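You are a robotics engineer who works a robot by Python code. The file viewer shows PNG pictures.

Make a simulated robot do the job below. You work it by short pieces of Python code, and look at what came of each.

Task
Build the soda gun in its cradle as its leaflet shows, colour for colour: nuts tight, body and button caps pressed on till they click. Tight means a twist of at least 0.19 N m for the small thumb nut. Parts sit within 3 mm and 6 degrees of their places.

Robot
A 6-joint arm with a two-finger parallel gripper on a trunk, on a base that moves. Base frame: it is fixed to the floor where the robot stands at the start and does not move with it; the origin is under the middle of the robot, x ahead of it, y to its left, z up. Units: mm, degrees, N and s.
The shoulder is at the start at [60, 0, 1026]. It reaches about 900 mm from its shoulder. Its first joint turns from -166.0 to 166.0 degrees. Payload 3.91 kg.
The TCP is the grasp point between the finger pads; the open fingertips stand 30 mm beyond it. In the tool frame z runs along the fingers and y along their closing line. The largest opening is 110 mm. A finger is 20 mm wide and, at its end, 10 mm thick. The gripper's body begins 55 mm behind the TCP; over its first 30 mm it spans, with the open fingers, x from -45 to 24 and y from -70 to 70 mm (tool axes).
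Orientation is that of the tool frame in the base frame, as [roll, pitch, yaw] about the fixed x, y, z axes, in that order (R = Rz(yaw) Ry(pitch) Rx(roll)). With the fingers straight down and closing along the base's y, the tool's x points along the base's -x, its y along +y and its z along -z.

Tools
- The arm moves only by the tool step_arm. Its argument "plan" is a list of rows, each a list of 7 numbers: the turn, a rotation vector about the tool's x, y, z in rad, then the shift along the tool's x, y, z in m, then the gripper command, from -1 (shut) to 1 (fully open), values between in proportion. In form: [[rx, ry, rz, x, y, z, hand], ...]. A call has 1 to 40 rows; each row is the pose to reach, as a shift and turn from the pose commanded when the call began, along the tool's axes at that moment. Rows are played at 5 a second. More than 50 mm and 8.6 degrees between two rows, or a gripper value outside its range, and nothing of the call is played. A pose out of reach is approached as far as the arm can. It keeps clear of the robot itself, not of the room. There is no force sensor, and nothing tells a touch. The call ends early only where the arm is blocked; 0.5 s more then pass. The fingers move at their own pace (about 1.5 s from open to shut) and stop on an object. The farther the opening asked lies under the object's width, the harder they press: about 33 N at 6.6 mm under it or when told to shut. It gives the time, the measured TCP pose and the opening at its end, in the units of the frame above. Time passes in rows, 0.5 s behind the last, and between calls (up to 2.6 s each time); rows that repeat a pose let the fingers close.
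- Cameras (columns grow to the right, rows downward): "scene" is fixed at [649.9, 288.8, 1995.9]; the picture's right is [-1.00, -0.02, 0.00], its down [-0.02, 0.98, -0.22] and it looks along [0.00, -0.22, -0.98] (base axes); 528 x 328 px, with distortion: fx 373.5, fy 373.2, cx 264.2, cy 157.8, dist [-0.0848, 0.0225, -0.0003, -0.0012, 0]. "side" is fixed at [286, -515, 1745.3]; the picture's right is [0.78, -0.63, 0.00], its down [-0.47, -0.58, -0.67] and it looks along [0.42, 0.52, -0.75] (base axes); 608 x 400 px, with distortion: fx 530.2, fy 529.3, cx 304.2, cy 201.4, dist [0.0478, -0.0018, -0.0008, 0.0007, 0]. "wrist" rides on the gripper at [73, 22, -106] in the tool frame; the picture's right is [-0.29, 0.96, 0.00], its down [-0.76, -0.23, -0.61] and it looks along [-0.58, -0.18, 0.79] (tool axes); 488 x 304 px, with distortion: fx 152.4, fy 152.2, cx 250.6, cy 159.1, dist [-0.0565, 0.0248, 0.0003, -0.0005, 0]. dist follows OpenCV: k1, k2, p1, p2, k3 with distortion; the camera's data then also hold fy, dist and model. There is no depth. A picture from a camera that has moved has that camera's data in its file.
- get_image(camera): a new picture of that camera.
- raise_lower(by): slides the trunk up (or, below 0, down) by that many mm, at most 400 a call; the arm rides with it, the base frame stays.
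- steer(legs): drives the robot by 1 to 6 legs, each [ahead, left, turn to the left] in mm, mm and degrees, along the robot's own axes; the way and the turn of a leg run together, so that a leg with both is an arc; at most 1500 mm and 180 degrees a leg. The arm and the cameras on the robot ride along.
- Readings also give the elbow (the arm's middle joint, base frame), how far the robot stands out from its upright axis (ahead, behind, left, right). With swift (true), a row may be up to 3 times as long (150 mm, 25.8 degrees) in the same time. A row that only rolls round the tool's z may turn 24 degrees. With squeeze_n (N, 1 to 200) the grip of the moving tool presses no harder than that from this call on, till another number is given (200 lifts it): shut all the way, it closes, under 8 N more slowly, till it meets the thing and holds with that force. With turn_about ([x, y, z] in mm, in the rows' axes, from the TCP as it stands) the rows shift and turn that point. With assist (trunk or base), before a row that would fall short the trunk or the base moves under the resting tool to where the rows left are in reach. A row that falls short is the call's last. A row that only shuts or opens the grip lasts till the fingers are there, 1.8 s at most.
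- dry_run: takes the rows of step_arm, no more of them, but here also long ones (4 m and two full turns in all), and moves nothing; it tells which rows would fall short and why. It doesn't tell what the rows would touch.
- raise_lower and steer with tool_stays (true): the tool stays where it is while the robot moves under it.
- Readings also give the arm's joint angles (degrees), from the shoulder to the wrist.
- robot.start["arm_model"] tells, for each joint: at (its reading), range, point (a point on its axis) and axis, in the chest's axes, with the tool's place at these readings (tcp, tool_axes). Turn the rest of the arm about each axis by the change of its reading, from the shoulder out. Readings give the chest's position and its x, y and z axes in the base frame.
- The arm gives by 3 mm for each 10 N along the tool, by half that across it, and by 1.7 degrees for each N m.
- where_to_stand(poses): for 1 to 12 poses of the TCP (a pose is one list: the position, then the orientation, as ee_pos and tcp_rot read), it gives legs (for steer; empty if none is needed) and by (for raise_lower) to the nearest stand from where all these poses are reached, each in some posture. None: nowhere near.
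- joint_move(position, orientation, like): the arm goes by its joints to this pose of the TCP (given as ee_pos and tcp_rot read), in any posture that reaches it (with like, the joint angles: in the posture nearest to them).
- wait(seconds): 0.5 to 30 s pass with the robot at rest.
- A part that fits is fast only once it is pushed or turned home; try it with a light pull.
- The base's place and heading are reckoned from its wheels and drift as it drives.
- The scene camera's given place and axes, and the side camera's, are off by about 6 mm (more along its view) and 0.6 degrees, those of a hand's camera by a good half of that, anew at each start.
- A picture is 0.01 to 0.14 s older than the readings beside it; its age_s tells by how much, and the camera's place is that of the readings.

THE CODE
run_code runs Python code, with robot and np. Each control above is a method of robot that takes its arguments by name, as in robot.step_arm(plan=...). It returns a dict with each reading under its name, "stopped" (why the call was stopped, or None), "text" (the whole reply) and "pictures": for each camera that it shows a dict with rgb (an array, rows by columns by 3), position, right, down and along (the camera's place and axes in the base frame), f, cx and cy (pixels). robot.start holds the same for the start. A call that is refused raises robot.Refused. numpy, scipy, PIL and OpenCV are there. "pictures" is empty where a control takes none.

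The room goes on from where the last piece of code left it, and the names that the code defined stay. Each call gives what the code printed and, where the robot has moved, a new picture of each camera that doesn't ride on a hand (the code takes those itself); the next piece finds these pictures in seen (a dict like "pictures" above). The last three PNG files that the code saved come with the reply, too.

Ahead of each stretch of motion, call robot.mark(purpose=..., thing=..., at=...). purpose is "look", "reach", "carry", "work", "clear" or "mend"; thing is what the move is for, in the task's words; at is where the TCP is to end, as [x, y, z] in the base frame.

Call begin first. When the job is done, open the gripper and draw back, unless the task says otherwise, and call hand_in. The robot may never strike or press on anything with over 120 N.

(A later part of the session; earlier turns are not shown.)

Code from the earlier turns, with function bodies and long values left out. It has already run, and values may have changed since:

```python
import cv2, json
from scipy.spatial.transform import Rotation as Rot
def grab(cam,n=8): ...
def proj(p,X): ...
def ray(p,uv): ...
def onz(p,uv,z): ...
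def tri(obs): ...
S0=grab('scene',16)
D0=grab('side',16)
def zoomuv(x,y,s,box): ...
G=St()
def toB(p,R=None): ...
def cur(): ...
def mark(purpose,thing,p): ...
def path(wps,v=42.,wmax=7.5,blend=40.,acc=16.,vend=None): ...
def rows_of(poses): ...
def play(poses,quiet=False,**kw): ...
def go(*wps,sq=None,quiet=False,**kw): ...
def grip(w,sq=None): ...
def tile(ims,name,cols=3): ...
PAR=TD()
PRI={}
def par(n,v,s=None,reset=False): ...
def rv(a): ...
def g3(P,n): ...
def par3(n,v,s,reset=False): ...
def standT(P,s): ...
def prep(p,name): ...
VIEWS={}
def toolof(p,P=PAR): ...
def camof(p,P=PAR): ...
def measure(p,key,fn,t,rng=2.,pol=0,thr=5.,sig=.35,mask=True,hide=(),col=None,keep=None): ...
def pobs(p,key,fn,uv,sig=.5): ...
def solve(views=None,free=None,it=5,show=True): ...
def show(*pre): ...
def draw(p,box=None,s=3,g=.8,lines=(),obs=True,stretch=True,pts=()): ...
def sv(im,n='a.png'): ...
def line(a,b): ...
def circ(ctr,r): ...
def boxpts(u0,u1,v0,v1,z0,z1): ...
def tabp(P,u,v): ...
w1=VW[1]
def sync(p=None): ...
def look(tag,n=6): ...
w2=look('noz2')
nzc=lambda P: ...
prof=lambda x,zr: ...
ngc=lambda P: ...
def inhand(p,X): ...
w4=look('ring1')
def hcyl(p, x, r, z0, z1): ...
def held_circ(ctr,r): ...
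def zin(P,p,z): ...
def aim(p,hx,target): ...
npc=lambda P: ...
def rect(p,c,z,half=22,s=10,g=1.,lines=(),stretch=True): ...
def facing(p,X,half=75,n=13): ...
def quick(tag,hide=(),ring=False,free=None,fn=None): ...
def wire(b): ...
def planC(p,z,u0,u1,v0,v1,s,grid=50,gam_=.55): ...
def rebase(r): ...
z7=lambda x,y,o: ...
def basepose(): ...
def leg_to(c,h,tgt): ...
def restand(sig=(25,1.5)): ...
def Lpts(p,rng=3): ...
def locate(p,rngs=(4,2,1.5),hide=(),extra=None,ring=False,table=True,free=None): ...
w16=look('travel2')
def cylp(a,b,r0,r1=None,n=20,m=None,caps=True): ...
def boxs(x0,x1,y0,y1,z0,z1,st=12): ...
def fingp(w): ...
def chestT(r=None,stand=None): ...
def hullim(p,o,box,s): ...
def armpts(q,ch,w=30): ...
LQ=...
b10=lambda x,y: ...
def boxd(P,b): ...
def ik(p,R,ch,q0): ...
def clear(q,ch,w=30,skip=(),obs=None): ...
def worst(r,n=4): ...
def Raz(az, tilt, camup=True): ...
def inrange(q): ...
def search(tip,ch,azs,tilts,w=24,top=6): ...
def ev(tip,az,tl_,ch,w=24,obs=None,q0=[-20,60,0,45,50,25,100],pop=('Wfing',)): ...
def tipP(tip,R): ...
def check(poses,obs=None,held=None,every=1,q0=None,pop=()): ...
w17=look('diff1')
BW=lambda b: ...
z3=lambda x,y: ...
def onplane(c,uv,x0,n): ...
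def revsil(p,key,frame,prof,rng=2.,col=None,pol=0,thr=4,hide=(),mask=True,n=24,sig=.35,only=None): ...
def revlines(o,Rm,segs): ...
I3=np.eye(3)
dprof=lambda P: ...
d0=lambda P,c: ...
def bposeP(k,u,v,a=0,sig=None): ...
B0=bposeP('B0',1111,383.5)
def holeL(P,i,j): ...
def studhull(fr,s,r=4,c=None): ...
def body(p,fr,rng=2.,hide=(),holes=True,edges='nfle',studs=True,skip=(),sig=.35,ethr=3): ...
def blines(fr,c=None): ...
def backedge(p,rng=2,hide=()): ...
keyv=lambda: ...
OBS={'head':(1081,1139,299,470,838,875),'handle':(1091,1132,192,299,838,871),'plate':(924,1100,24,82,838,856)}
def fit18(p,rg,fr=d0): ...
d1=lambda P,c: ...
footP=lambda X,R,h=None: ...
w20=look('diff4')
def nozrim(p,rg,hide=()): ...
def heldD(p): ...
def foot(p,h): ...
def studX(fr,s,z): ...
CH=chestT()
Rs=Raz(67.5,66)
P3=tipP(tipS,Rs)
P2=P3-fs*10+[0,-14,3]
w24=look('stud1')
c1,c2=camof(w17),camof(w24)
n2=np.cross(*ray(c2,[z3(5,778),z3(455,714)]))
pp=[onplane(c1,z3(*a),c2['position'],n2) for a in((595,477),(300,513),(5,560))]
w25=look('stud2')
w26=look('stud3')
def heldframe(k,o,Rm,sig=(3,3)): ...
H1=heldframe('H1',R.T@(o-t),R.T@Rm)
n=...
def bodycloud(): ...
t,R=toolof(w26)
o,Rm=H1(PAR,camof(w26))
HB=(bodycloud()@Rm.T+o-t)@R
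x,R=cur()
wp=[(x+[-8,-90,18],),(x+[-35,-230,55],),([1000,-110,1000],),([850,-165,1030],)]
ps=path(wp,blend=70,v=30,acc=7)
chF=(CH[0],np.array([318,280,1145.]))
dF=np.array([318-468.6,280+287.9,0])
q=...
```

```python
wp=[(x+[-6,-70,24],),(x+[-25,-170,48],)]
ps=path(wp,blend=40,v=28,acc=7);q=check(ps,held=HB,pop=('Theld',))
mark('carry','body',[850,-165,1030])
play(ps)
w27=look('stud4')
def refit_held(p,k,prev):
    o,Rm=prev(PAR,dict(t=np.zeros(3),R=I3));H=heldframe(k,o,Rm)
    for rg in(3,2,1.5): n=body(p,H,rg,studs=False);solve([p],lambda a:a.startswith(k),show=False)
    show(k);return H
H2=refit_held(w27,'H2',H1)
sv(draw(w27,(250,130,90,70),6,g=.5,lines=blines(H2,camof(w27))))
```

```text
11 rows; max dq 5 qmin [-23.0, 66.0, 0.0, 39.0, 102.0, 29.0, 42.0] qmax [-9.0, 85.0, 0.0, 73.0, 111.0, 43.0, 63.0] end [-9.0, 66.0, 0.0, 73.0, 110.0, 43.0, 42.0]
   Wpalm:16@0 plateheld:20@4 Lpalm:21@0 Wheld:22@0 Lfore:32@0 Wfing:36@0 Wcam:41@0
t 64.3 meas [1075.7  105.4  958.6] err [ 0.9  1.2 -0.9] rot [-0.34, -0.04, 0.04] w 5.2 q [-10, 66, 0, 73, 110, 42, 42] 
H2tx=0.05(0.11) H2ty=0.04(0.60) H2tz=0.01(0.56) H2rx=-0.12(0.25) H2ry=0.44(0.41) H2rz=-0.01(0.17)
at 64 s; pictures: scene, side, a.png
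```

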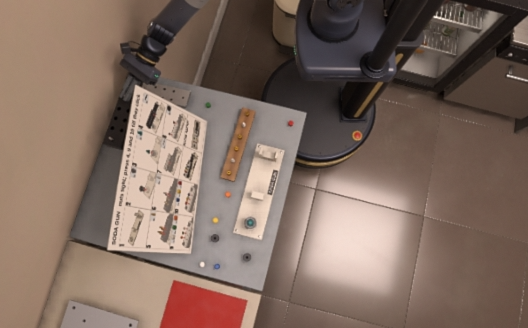

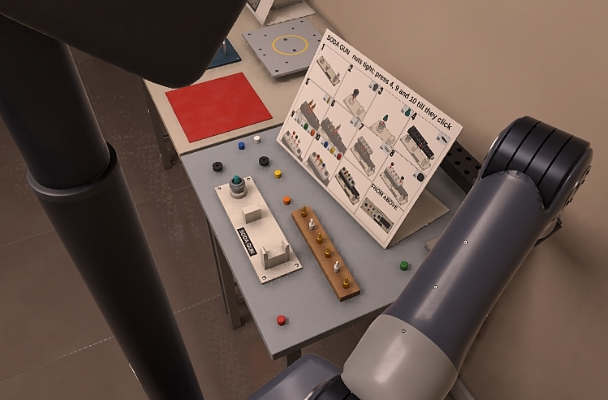

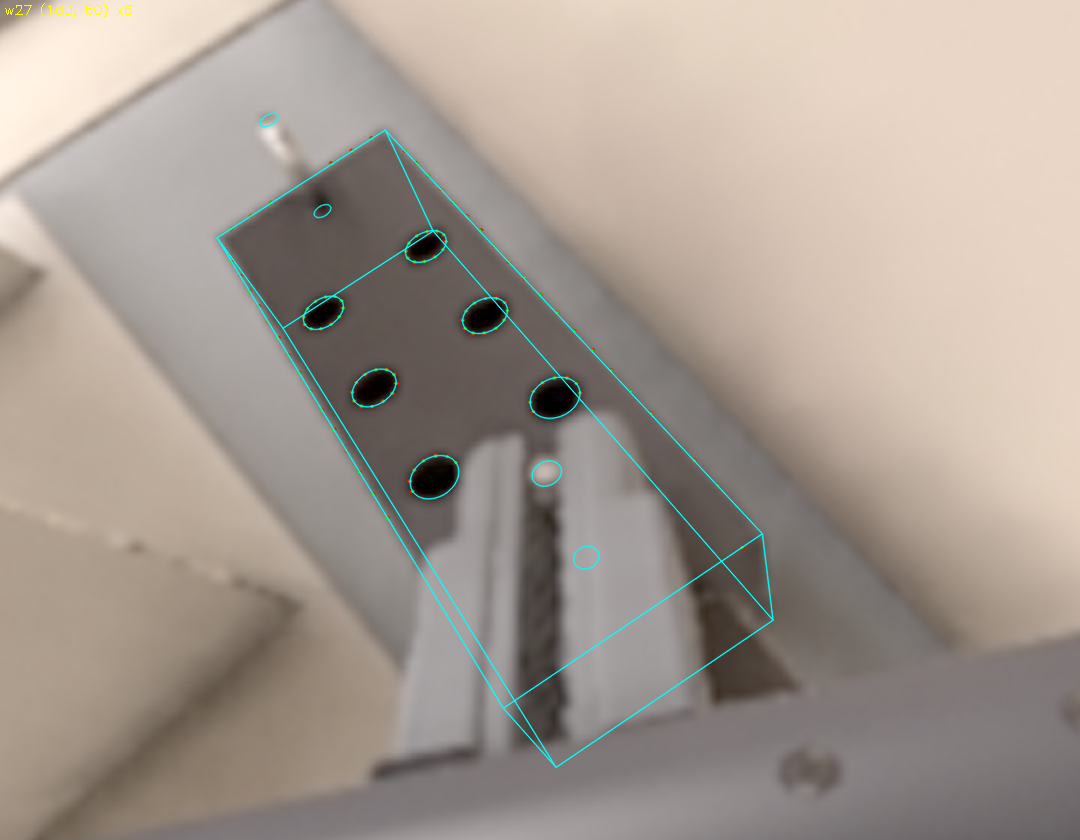

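```python
x,R=cur()
wp=[([1050,-60,985],),([975,-135,1010],),([850,-165,1030],)]
ps=path(wp,blend=70,v=34,acc=8);q=check(ps,held=HB,pop=('Theld',))
play(ps)
c,h,c2=basepose();c=(c+c2)/2;print(c,h)
W_=[c,np.array([300,-247.]),np.array([195,20.]),np.array([316,280.])]
legs=[leg_to(a,h,b) for a,b in zip(W_[:-1],W_[1:])]
mark('carry','body',[697,403,1030])
r=robot.steer(legs=legs);rebase(r);restand();print(r['stopped'],basepose())
w28=look('F1');H3=refit_held(w28,'H3',H2)
sv(draw(w28,None,3.2,g=.7,obs=False,lines=[boxpts(576,666,139,428.5,847,847)[[0,2,6,4,0]]]))
```

```text
17 rows; max dq 5 qmin [-9.0, 39.0, 0.0, 74.0, 92.0, 43.0, 15.0] qmax [28.0, 66.0, 0.0, 127.0, 110.0, 65.0, 42.0] end [28.0, 39.0, 0.0, 127.0, 92.0, 65.0, 15.0]
   plateheld:40@0 Wpalm:41@0 Wheld:47@0 Lheld:48@3 Wfing:61@0 Wcam:66@0 Lpalm:68@0
t 68.7 meas [ 850.4 -163.4 1028.6] err [ 0.4  1.6 -1.4] rot [0.19, 0.19, -0.04] w 5.2 q [28, 39, 0, 127, 92, 65, 15] 
[ 468.8 -288.8] 13.879320492431543
time_s: 73.2
ee_pos: [757.7, 221.8, 1030.2]
tcp_rot: [179.8, -65.8, 54.6]
grip_width: 5.2
joint angles: [27.9, 39.1, 0.0, 127.1, 92.1, 64.8, 15.1]
elbow: [602.2, 88.8, 1447.0]
trunk travel left (down, up): [-586.0, 4.0]
robot x, y, heading: [358.1, 182.5, 0.8]
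stands out: [430.0, 296.0, 296.0, 296.0]
chest position: [358.9, 183.6, 1145.8]
chest axes: [[0.9998, 0.0179, -0.002], [-0.0179, 0.9998, -0.0018], [0.0019, 0.0018, 1.0]]
None (array([317.5, 267.2]), np.float64(14.435195661978964), array([317., 266.]))
H3tx=0.06(0.11) H3ty=0.06(0.61) H3tz=-0.29(0.57) H3rx=0.05(0.25) H3ry=-0.26(0.42) H3rz=0.10(0.18)
at 73 s; pictures: scene, side, a.png
```

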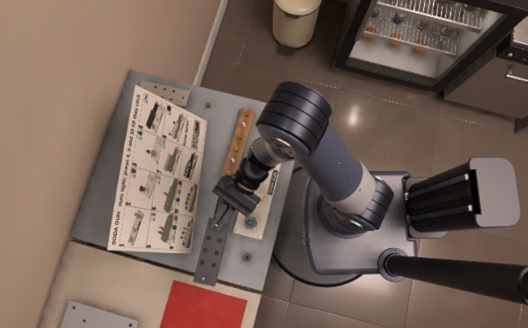

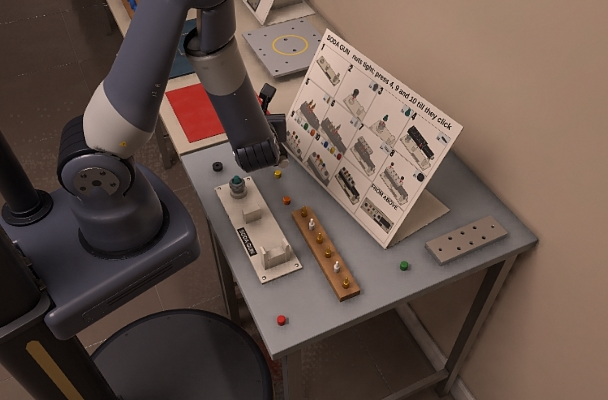

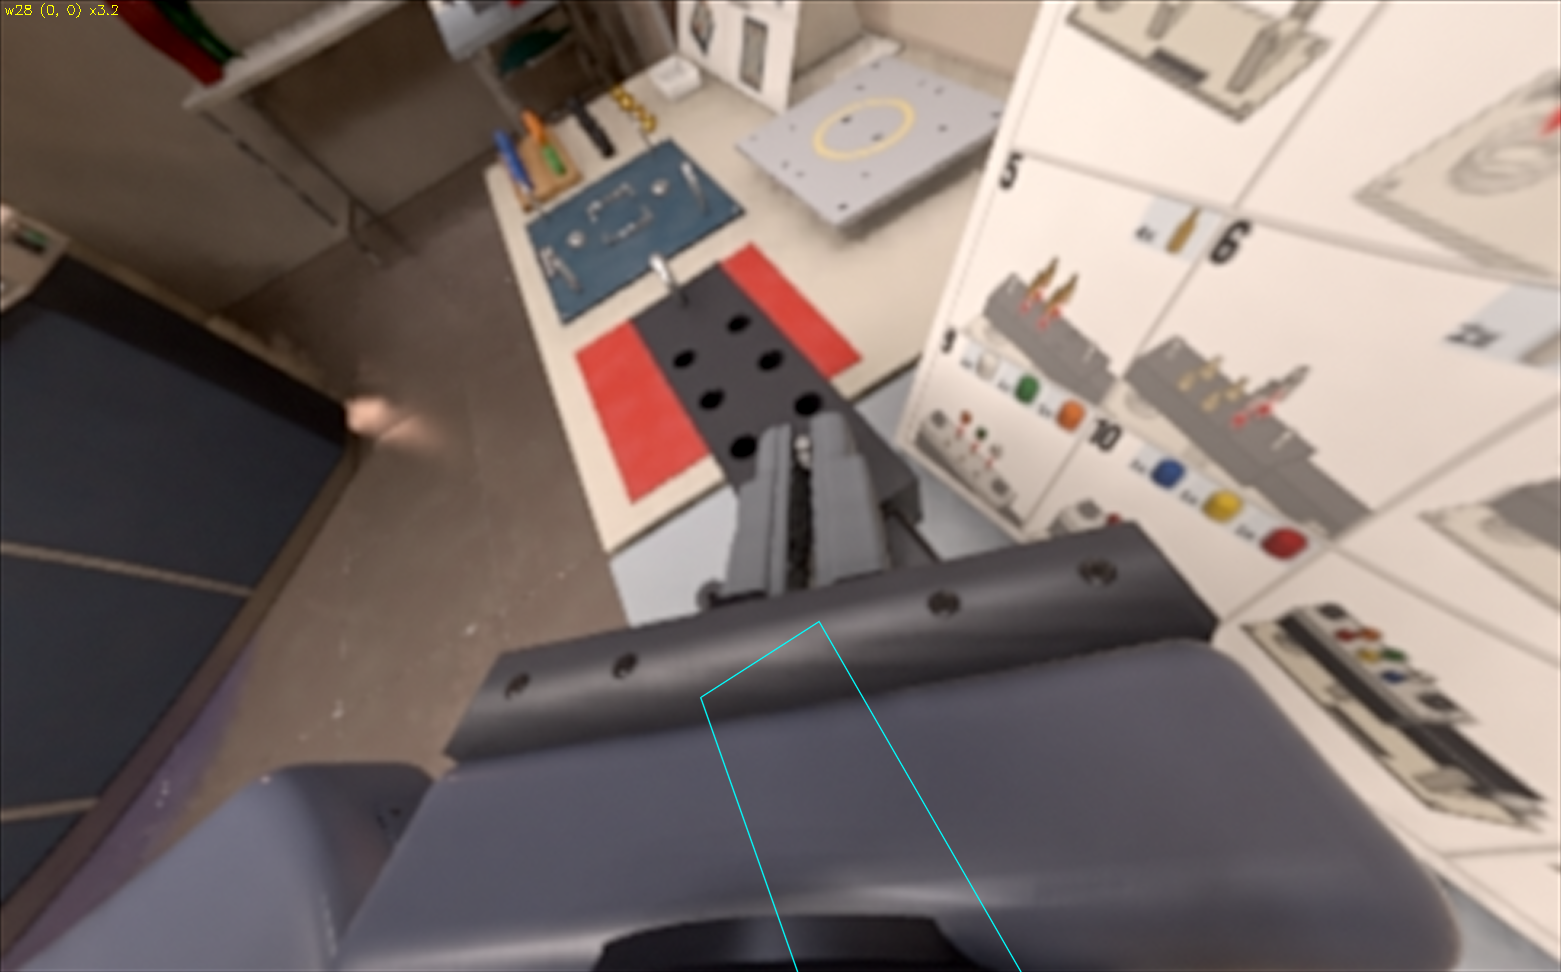

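```python
LW=np.linalg.norm(LQ[0]-LQ[1]);LH=np.linalg.norm(LQ[1]-LQ[2]);print(LW,LH)
ex_=(LQ[1]-LQ[0]+LQ[2]-LQ[3]);ex_/=np.linalg.norm(ex_);ey_=(LQ[3]-LQ[0]+LQ[2]-LQ[1]);ey_-=ex_*(ey_@ex_);ey_/=np.linalg.norm(ey_)
def leaf(p,x0,x1,y0,y1,s,g=1.):
    xs=x0+(np.arange(int((x1-x0)*s))+.5)/s;ys=y0+(np.arange(int((y1-y0)*s))+.5)/s
    X=LQ[0]+xs[None,:,None]*ex_+ys[:,None,None]*ey_
    uv=proj(camof(p),X.reshape(-1,3)).reshape(len(ys),len(xs),2).astype(np.float32)
    return np.clip(cv2.remap(p['f64'].astype(np.float32),uv[...,0],uv[...,1],cv2.INTER_LANCZOS4),0,255).astype(np.uint8)
D8=prep(grab('side',24),'D8')
tile([leaf(p_,305,415,240,285,14) for p_ in(D8,D0,w16)],'a.png',1)
tile([leaf(w28,205,315,215,295,9),leaf(D8,305,415,35,125,9)],'b.png',2)
```

```text
418.83660471822805 300.1525521196436
at 73 s; pictures: a.png, b.png
```

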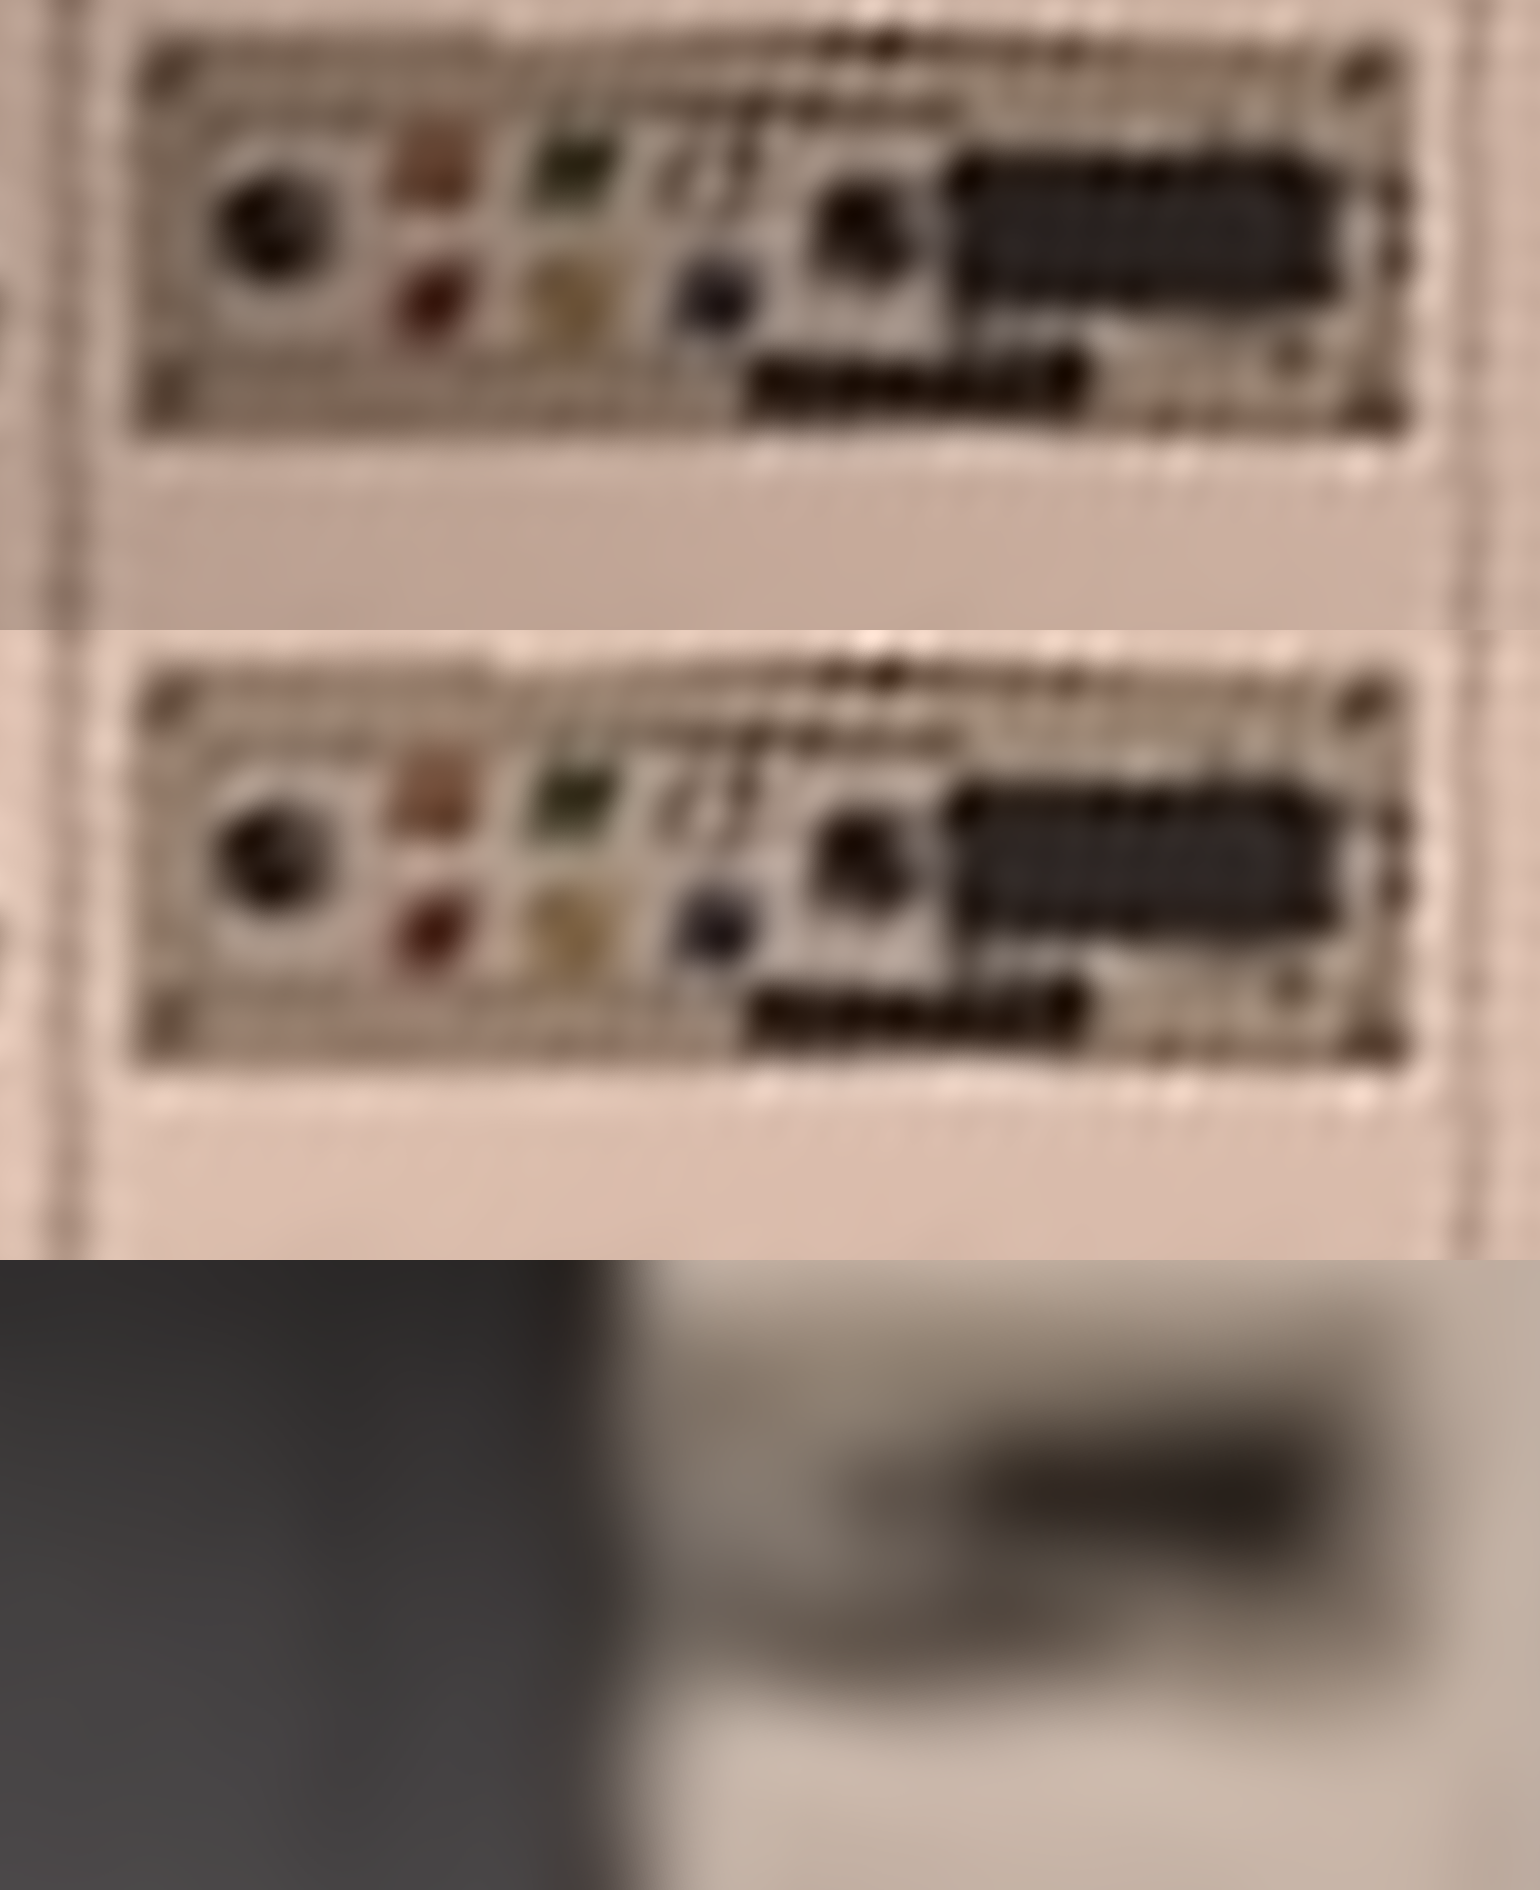

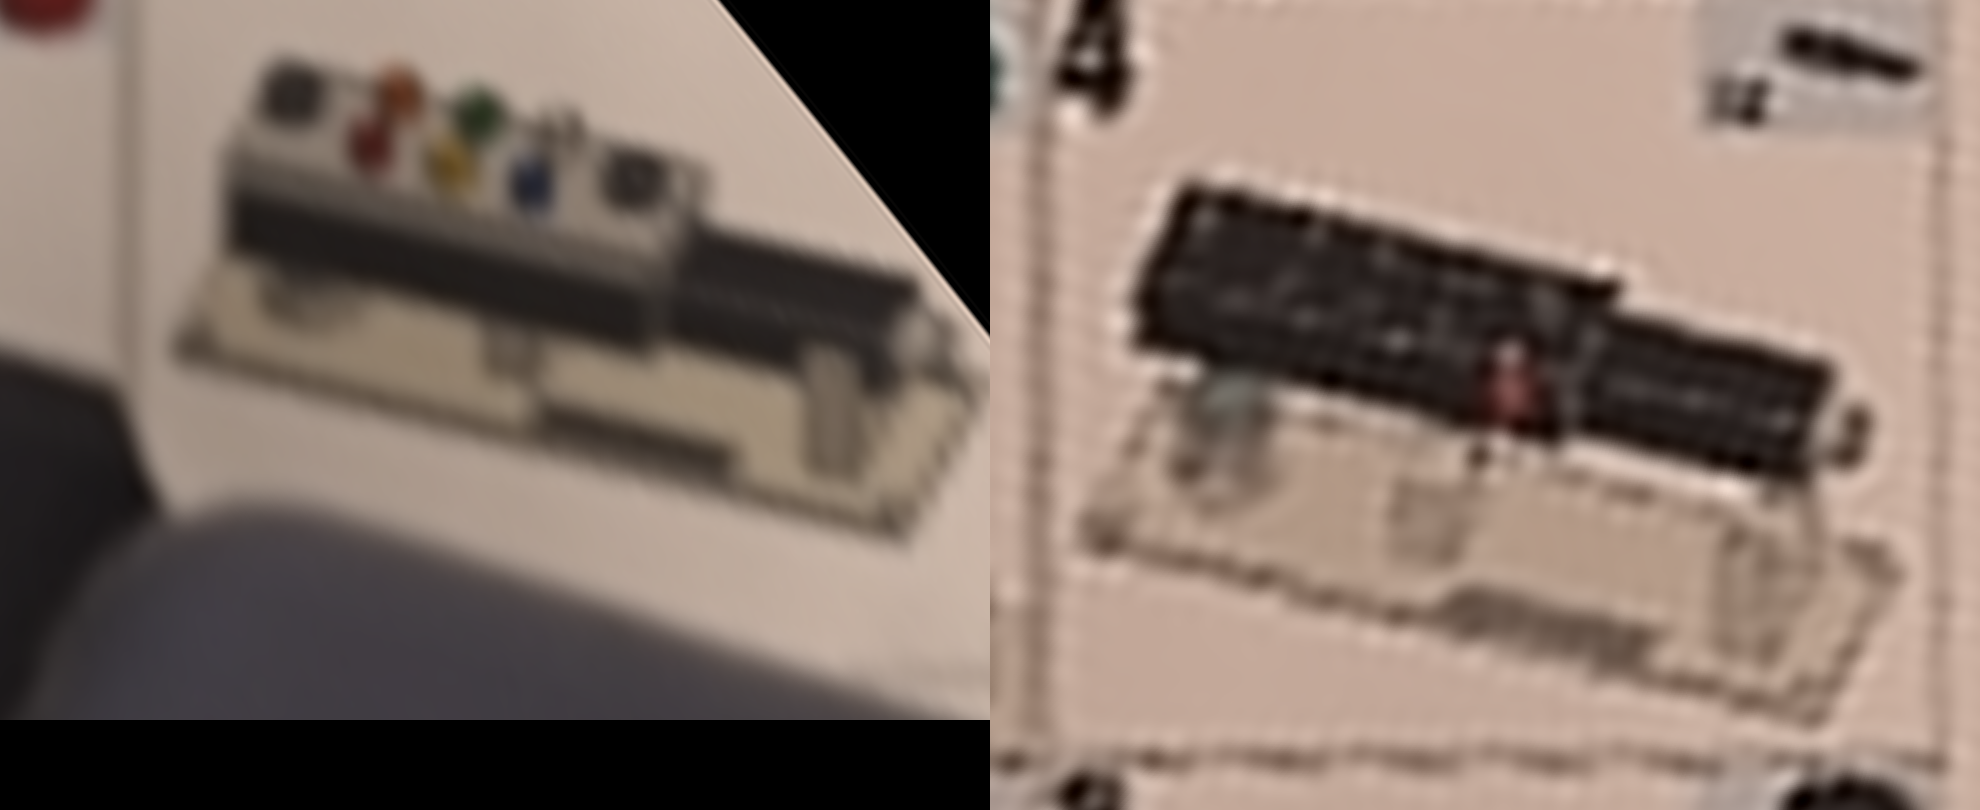

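```python
CAPS=['white','green','orange','blue','yellow','red']
par('cap_r',8.5,1.5)
CAPCOL={'white':None,'green':[-.5,1,-.5],'orange':[1,-.3,-.7],'blue':[-.7,-.3,1],'yellow':[.5,.5,-1],'red':[1,-.5,-.5]}
LOOSE={}
for n in CAPS:
    par('r_'+n,8.5,1.5,True)
    LOOSE[n]=(lambda P,c,n=n:(np.array([P['L'+n+'x'],P['L'+n+'y'],P['zt']]),I3),lambda P,n=n:[(0,P['r_'+n],P['cap_h'],P['r_'+n])],CAPCOL[n])
par('nut_h',15,3)
for n in('nut1','nut2'):
    par('r_'+n,13,3,True)
    LOOSE[n]=(lambda P,c,n=n:(np.array([P['L'+n+'x'],P['L'+n+'y'],P['zt']]),I3),lambda P,n=n:[(0,P['r_'+n],P['nut_h'],P['r_'+n])],None)
par('nut_ri',3.2,1)
def loose(p,rng=2,names=None,hide=()):
    out={}
    for n in (names if names is not None else LOOSE):
        fr,pf,col=LOOSE[n];k=revsil(p,'o'+n,fr,pf,rng,col,thr=4,hide=hide,n=16,sig=.45)
        if n.startswith('nut') and 'tm' in p: k+=measure(p,'oi'+n,circ(lambda P,n=n:[P['L'+n+'x'],P['L'+n+'y'],P['zt']+P['nut_h']],lambda P:P['nut_ri']),np.linspace(0,6.283,8,endpoint=False),min(rng,1.5),1,2,hide=hide)
        if k: out[n]=k
    return out
def leftedge(p,rng=2,hide=()): return measure(p,'tl',line(lambda P:tabp(P,540,P['t_v1']),lambda P:tabp(P,760,P['t_v1'])),np.linspace(0,1,20),rng,1,4,hide=hide)
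for p_ in(S0,D0,w1):
    for n in CAPS+['nut1','nut2']: p_['obs'].pop('L'+n,None)
vis={'S0':None,'D0':None,'w1':['red','orange'],'w2':['red','orange'],'w3':['red'],'w4':['nut1','nut2','blue','white','red'],'w5':['nut1','blue','white'],'w13':['nut1','blue','white'],'w16':['red','orange','yellow','nut1','nut2','blue','white','green'],'w20':['nut1','nut2','blue','white','yellow'],'w21':['nut1','nut2','blue','white','yellow'],'w22':['nut1','nut2','blue','white','yellow']}
w26['obs']={};w27['obs']={};w28['obs']={}
for rg in(2.5,1.5):
    for k,v in vis.items(): loose(VIEWS[k],rg if k[0]=='w' else 1.5,v);(leftedge(VIEWS[k],rg) if k in('S0','w4','w5','w13','w16','w20','w21','w22') else 0)
    solve(keyv(),it=3)
show('r_','cap','nut','t_','zt','he',*['L'+n+a for n in LOOSE for a in'xy']);show('b_')
tile([draw(w20,(320,95,70,55),5.5),draw(w4,(320,115,70,55),5.5)],'a.png',2)
```

```text
S0:0.13/611 D0:0.14/535 w1:0.14/218 w0:0.12/33 w2:0.12/185 w3:0.10/128 w4:0.15/355 w5:0.12/243 w13:0.11/229 S2:0.17/24 D2:0.06/24 w15:0.13/120 w16:0.25/357 w17:0.17/241 w18:0.11/157 w19:0.10/130 w20:0.12/208 w21:0.16/191 w22:0.16/189 w23:0.07/45 w24:0.14/151 w25:0.08/96
S0:0.14/613 D0:0.15/545 w1:0.13/224 w0:0.12/33 w2:0.13/191 w3:0.11/128 w4:0.15/358 w5:0.13/251 w13:0.12/241 S2:0.17/24 D2:0.06/24 w15:0.14/120 w16:0.25/371 w17:0.17/241 w18:0.10/157 w19:0.10/130 w20:0.13/211 w21:0.16/195 w22:0.18/198 w23:0.07/45 w24:0.14/151 w25:0.08/96
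hetx=5.71(0.25) hety=-0.13(0.14) hetz=-4.86(0.54) herx=0.25(0.05) hery=0.11(0.05) herz=-0.15(0.05) zt=839.52(0.65) t_u0=536.78(0.10) t_v0=-5.74(0.39) t_u1=1155.80(0.51) t_v1=572.61(0.33) t_a=0.00(0.03) Lredx=578.17(0.14) Lredy=45.73(0.36) cap_h=12.76(0.14) Lgreenx=855.35(0.36) Lgreeny=54.08(0.44) Lbluex=684.76(0.17) Lbluey=537.79(0.28) Lwhitex=728.93(0.22) Lwhitey=542.30(0.30) Lyellowx=727.83(0.19) Lyellowy=407.12(0.23) Lorangex=712.49(0.17) Lorangey=320.76(0.32) Lnut1x=605.55(0.12) Lnut1y=489.19(0.23) Lnut2x=714.02(0.17) Lnut2y=459.13(0.23) r_i=13.70(0.13) r_o=20.00(0.00) r_z=859.59(0.75) cap_r=8.50(0.00) r_white=7.67(0.06) r_green=6.51(0.18) r_orange=7.19(0.07) r_blue=6.85(0.05) r_yellow=6.90(0.09) r_red=7.21(0.06) nut_h=14.23(0.21) r_nut1=11.91(0.05) r_nut2=11.74(0.08) nut_ri=2.94(0.05)
b_r=285.00(0.00) b_z=200.00(0.00) b_hw=27.73(0.09) b_hl=85.00(0.22) b_h=36.15(0.44) b_px=15.03(0.06) b_py=32.08(0.10) b_y0=0.51(0.15) b_sy=68.43(0.41) b_sh=27.84(0.26) b_sr=2.57(0.15) b_hr=5.33(0.04)
at 73 s; pictures: a.png
```

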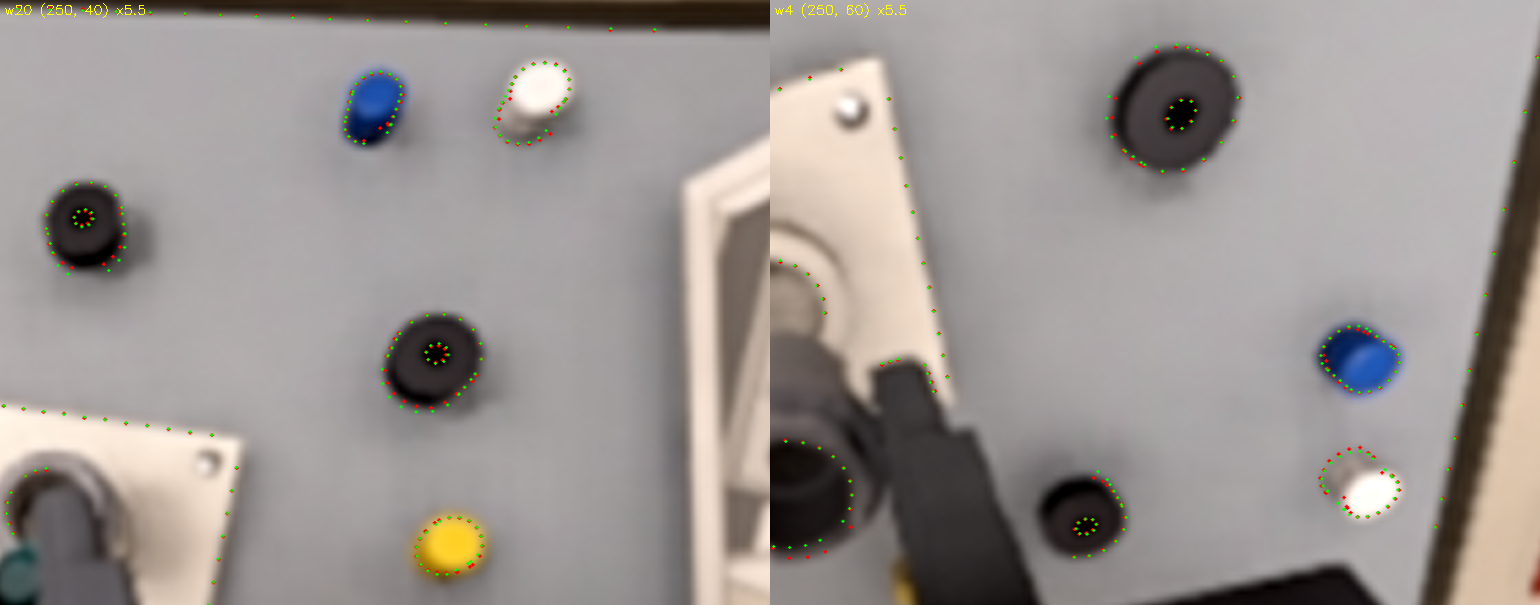

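```python
z45=lambda x,y:zoomuv(x,y,4.5,(140,0))
c1,c2,c4,cD=camof(w1),camof(w2),camof(w4),camof(D0)
D5z=lambda x,y:zoomuv(x,y,5,(170,110))
print('near prong top',tri([(c1,z45(803,203)),(c2,z45(920,231)),(cD,D5z(470,716))]))
print('far prong top',tri([(c1,z45(812,470)),(c2,z45(908,560)),(cD,D5z(598,673))]))
print('fork floor far',tri([(c1,z45(778,410)),(c2,z45(860,475)),(cD,D5z(575,712))]))
print('block top far',tri([(c1,z45(1357,232)),(cD,D5z(453,496))]),'foot',onz(c1,z45(1228,235),847))
print('block near corner',onz(c4,zoomuv(350,178,8,(151,96)),847),onz(c4,zoomuv(297,255,8,(151,96)),880),onz(c4,zoomuv(188,290,8,(151,96)),880))
sync()
def bodyL(H): return H(PAR,dict(t=np.zeros(3),R=I3))   # body frame in the tool frame
def tool_for(H,o,Rb=I3):
    ob,Rm=bodyL(H);Rt=Rb@Rm.T;return np.array(o,float)-Rt@ob,Rt
HBo=lambda H:bodycloud()@bodyL(H)[1].T+bodyL(H)[0]
p1,R1=tool_for(H3,[621,329,935+36]);print(p1,cur()[0])
OBS['noz']=(603,639,371,407,838,900)
wp=[((cur()[0]+p1)/2+[0,0,15],R1),(p1,R1)]
ps=path(wp,v=34,acc=8);check(ps,held=HBo(H3))
mark('carry','body',p1-[0,0,55])
play(ps)
w29=look('body1');D9=prep(grab('side',10),'D9')
sv(draw(w29,None,3.2,g=.7,obs=False,lines=[boxpts(576,666,139,428.5,847,847)[[0,2,6,4,0]]]))
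```

```text
near prong top (array([592.8, 161.7, 909.5]), [1.5, 0.6, 1.6])
far prong top (array([650.4, 165.3, 900.9]), [0.2, 0.2, 0.1])
fork floor far (array([638.8, 163.3, 883.2]), [0.2, 0.4, 0.4])
block top far (array([636.9, 287. , 888.4]), [0.2, 0.2]) foot [[640.1 296.1 847. ]]
block near corner [[603.5 311.7 847. ]] [[603.1 313.6 880. ]] [[603.  293.3 880. ]]
[613. 243. 999.] [ 696.6  396.9 1030.2]
10 rows; max dq 7 qmin [28.0, 39.0, 0.0, 125.0, 58.0, 65.0, 8.0] qmax [67.0, 46.0, 0.0, 129.0, 92.0, 71.0, 15.0] end [67.0, 46.0, 0.0, 125.0, 58.0, 71.0, 8.0]
   forkheld:35@9 nozheld:35@9 blockheld:53@9 rackheld:73@7 forkblock:87@9 Theld:97@9 Lheld:98@0
t 76.2 meas [614.7 238.8 998.1] err [ 1.6 -4.2 -0.9] rot [0.17, 0.17, 0.41] w 5.2 q [67, 47, 0, 124, 58, 71, 9]
at 76 s; pictures: scene, side, a.png
```

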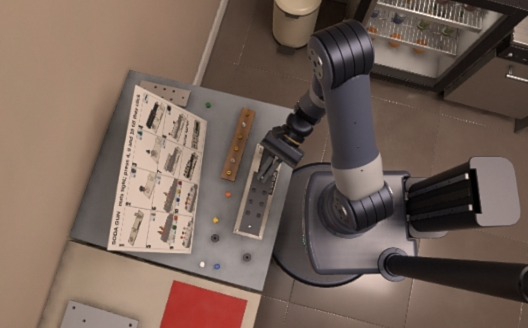

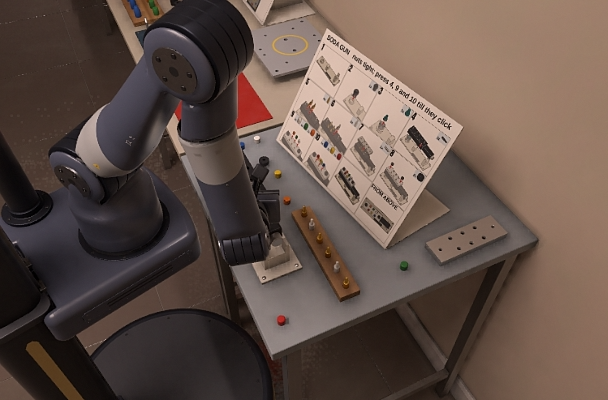

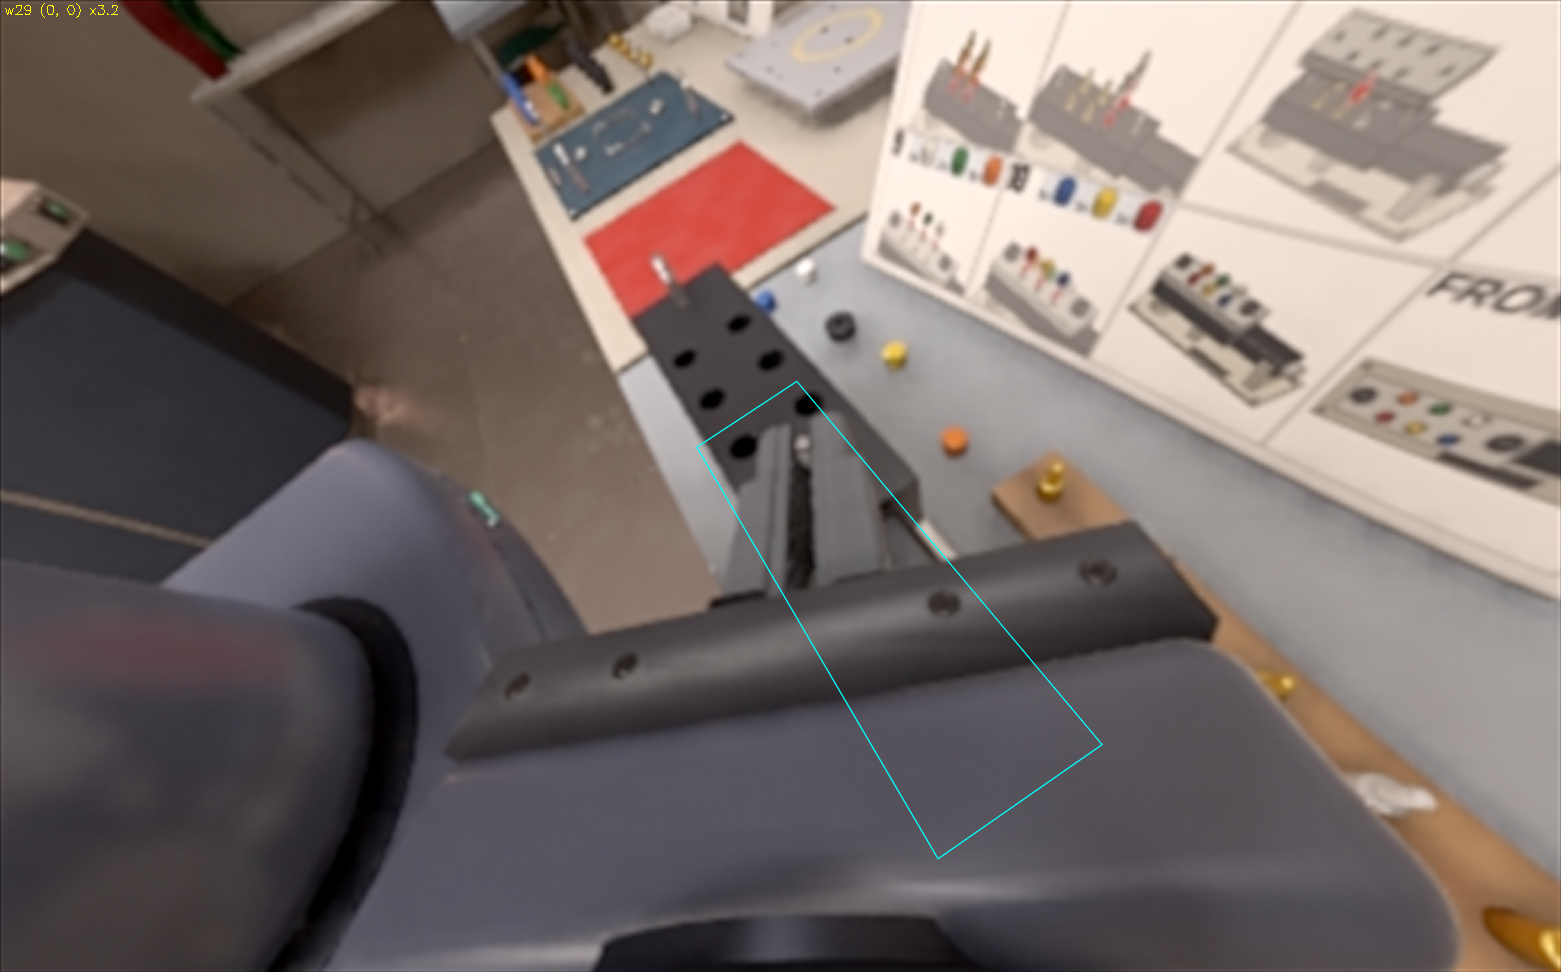

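```python
def sync(p=None,k=1.,kr=None):
    A,b=standT(PAR,G.stand);G.A=A.T;G.b=-A.T@b
    if p is not None:
        t,R=toolof(p);x,Rc=cur();d=t-x;e=Rot.from_matrix(R@Rc.T).as_rotvec()
        print('true-cmd',d.round(2).tolist(),'rot',np.degrees(e).round(2).tolist())
        k=np.broadcast_to(k,3);G.p,G.R=toB(x+k*d,Rot.from_rotvec(e*(kr if kr is not None else k[0])).as_matrix()@Rc)
for n,v in dict(mb_z=880,mb_hw=18,fk_z0=880,fk_z1=903,fk_v0=160,fk_v1=180).items(): PAR[n]=v
def heldB(p,H):
    o,Rm=H(PAR,camof(p));return [boxpts(-28,28,-85,85,-36,0)@Rm.T+o,boxpts(-20,20,-192,-85,-36,-3)@Rm.T+o,studhull(H,1,c=camof(p))]
def ex29(p,rg): loose(p,min(rg,3),['white','yellow','orange','nut2'],hide=heldB(p,H3));leftedge(p,rg,heldB(p,H3))
locate(w29,rngs=(4,3,2,1.5),hide=heldB(w29,H3),extra=ex29)
sv(draw(w29,(270,130,110,75),6.5,g=.7))
sv(leaf(w29,305,385,240,285,18),'b.png')
o,Rm=H3(PAR,camof(w29));print(o,np.degrees(Rot.from_matrix(Rm).as_rotvec()).round(2).tolist())
```

```text
w29 {'near': 0, 'left': 0, 'far': 1, 'right': 0, 'l1': 0, 'l2': 0, 'l3': 0, 'tf': 13, 'tr': 0} res 0.58
s3u=18.67(0.87) s3v=5.72(0.97) s3a=3.57(0.19) s3z=0.84(0.58)
[626.6 325.1 971.8] [0.3, 0.15, 4.02]
at 76 s; pictures: a.png, b.png
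```

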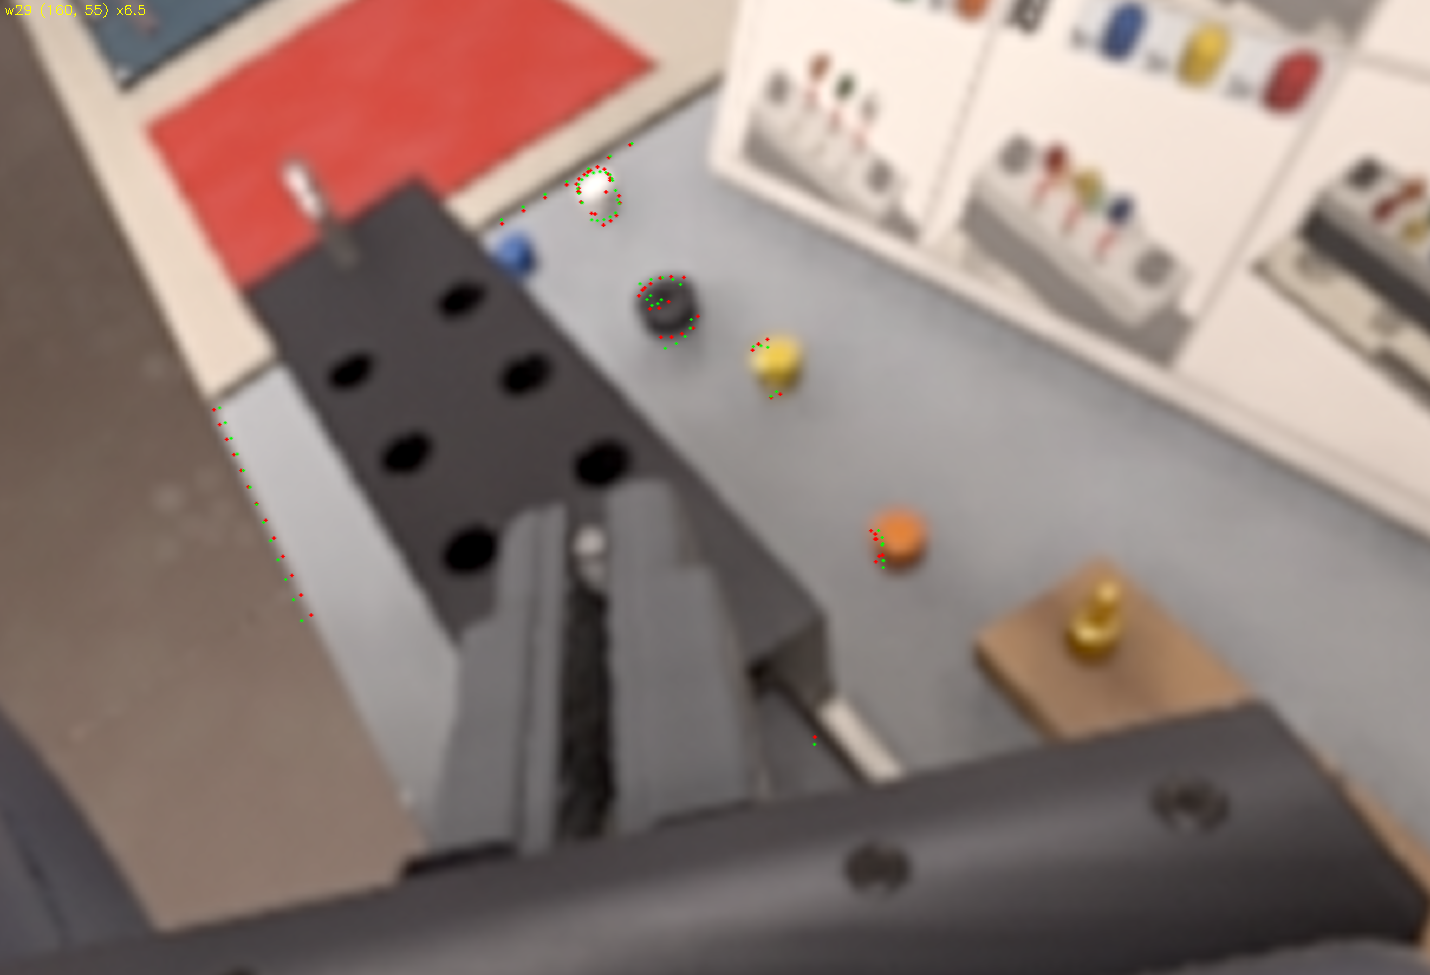

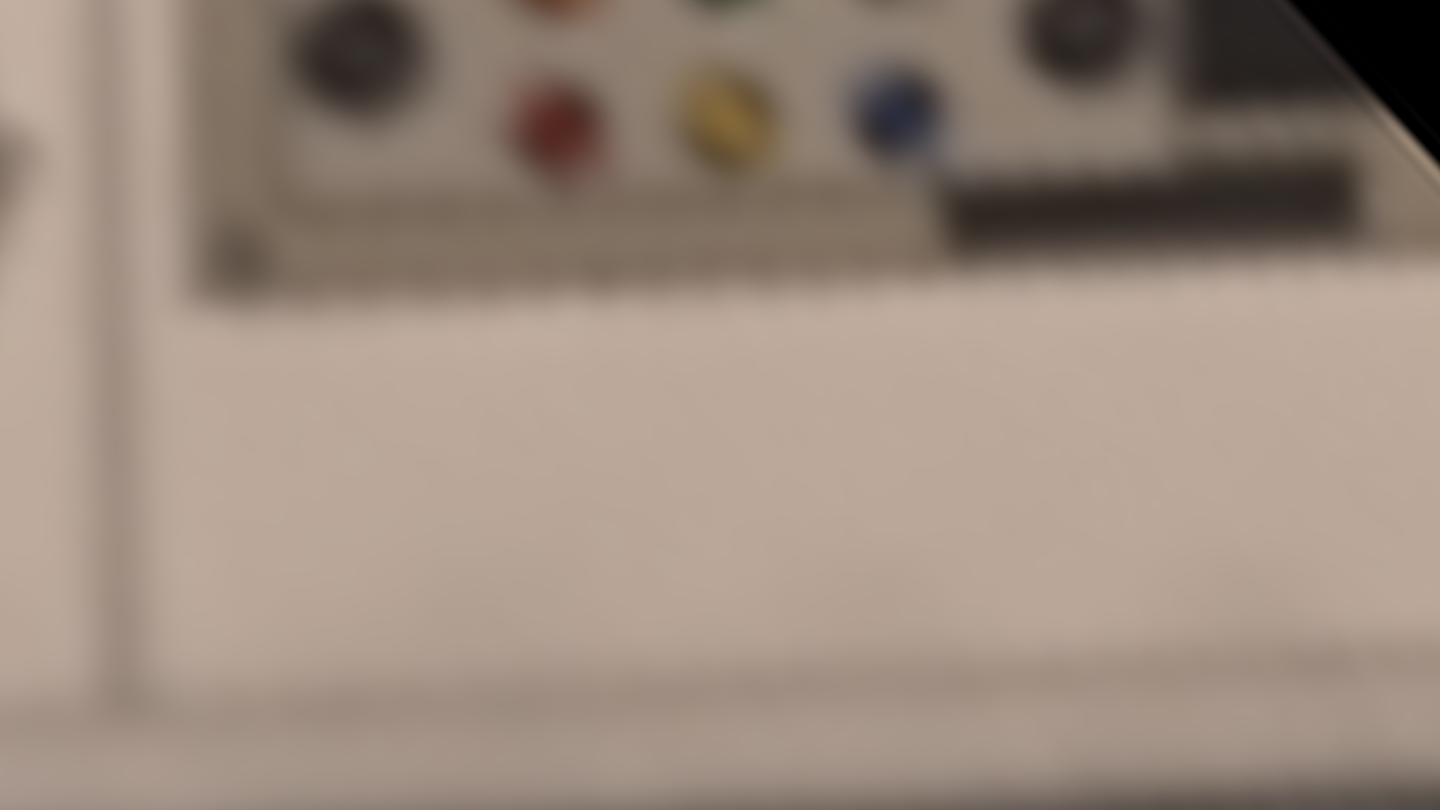

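```python
w29['obs']={}
for k in 'uva': PAR['s3'+k]=PRI['s3'+k][0]
z65=lambda x,y:zoomuv(x,y,6.5,(160,55))
for n,xy,hh in(('orange',(900,540),7),('yellow',(778,362),7),('nut2',(668,306),7),('white',(598,193),7)):
    pobs(w29,'P'+n,lambda P,c,n=n,hh=hh:[P['L'+n+'x'],P['L'+n+'y'],P['zt']+hh],z65(*xy),2.)
pobs(w29,'Pc',lambda P,c:[P['t_u0'],P['t_v1'],P['zt']],z65(218,403),2.)
solve([w29],lambda k:k.startswith('s3'),it=15);show('s3')
w29['obs']={};w29.pop('mask')
locate(w29,rngs=(2,1.5,1.5),hide=heldB(w29,H3),extra=ex29)
S9=prep(grab('scene',12),'S9')
def via(p,H): 
    def fr(P,c): t,R=toolof(p,P);return H(P,dict(t=t,R=R))
    return fr
o,Rm=H3(PAR,camof(w29));print(o,np.degrees(Rot.from_matrix(Rm).as_rotvec()).round(2).tolist())
sv(draw(w29,(270,130,110,75),6.5,g=.7))
sv(leaf(w29,305,385,240,285,18),'b.png')
sv(draw(S9,([621,310,900],40,55),10,g=.6,lines=blines(via(w29,H3))),'c.png')
```

```text
w29:0.35/10
s3u=4.53(3.41) s3v=12.38(3.19) s3a=0.44(0.96) s3z=-0.01(0.70)
w29 {'near': 0, 'left': 0, 'far': 0, 'right': 0, 'l1': 0, 'l2': 0, 'l3': 0, 'tf': 19, 'tr': 0} res 0.14
s3u=5.94(0.74) s3v=15.47(0.71) s3a=0.29(0.15) s3z=0.04(0.53)
[616.2 335.5 970.3] [0.2, 0.16, 0.73]
at 76 s; pictures: a.png, b.png, c.png
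```

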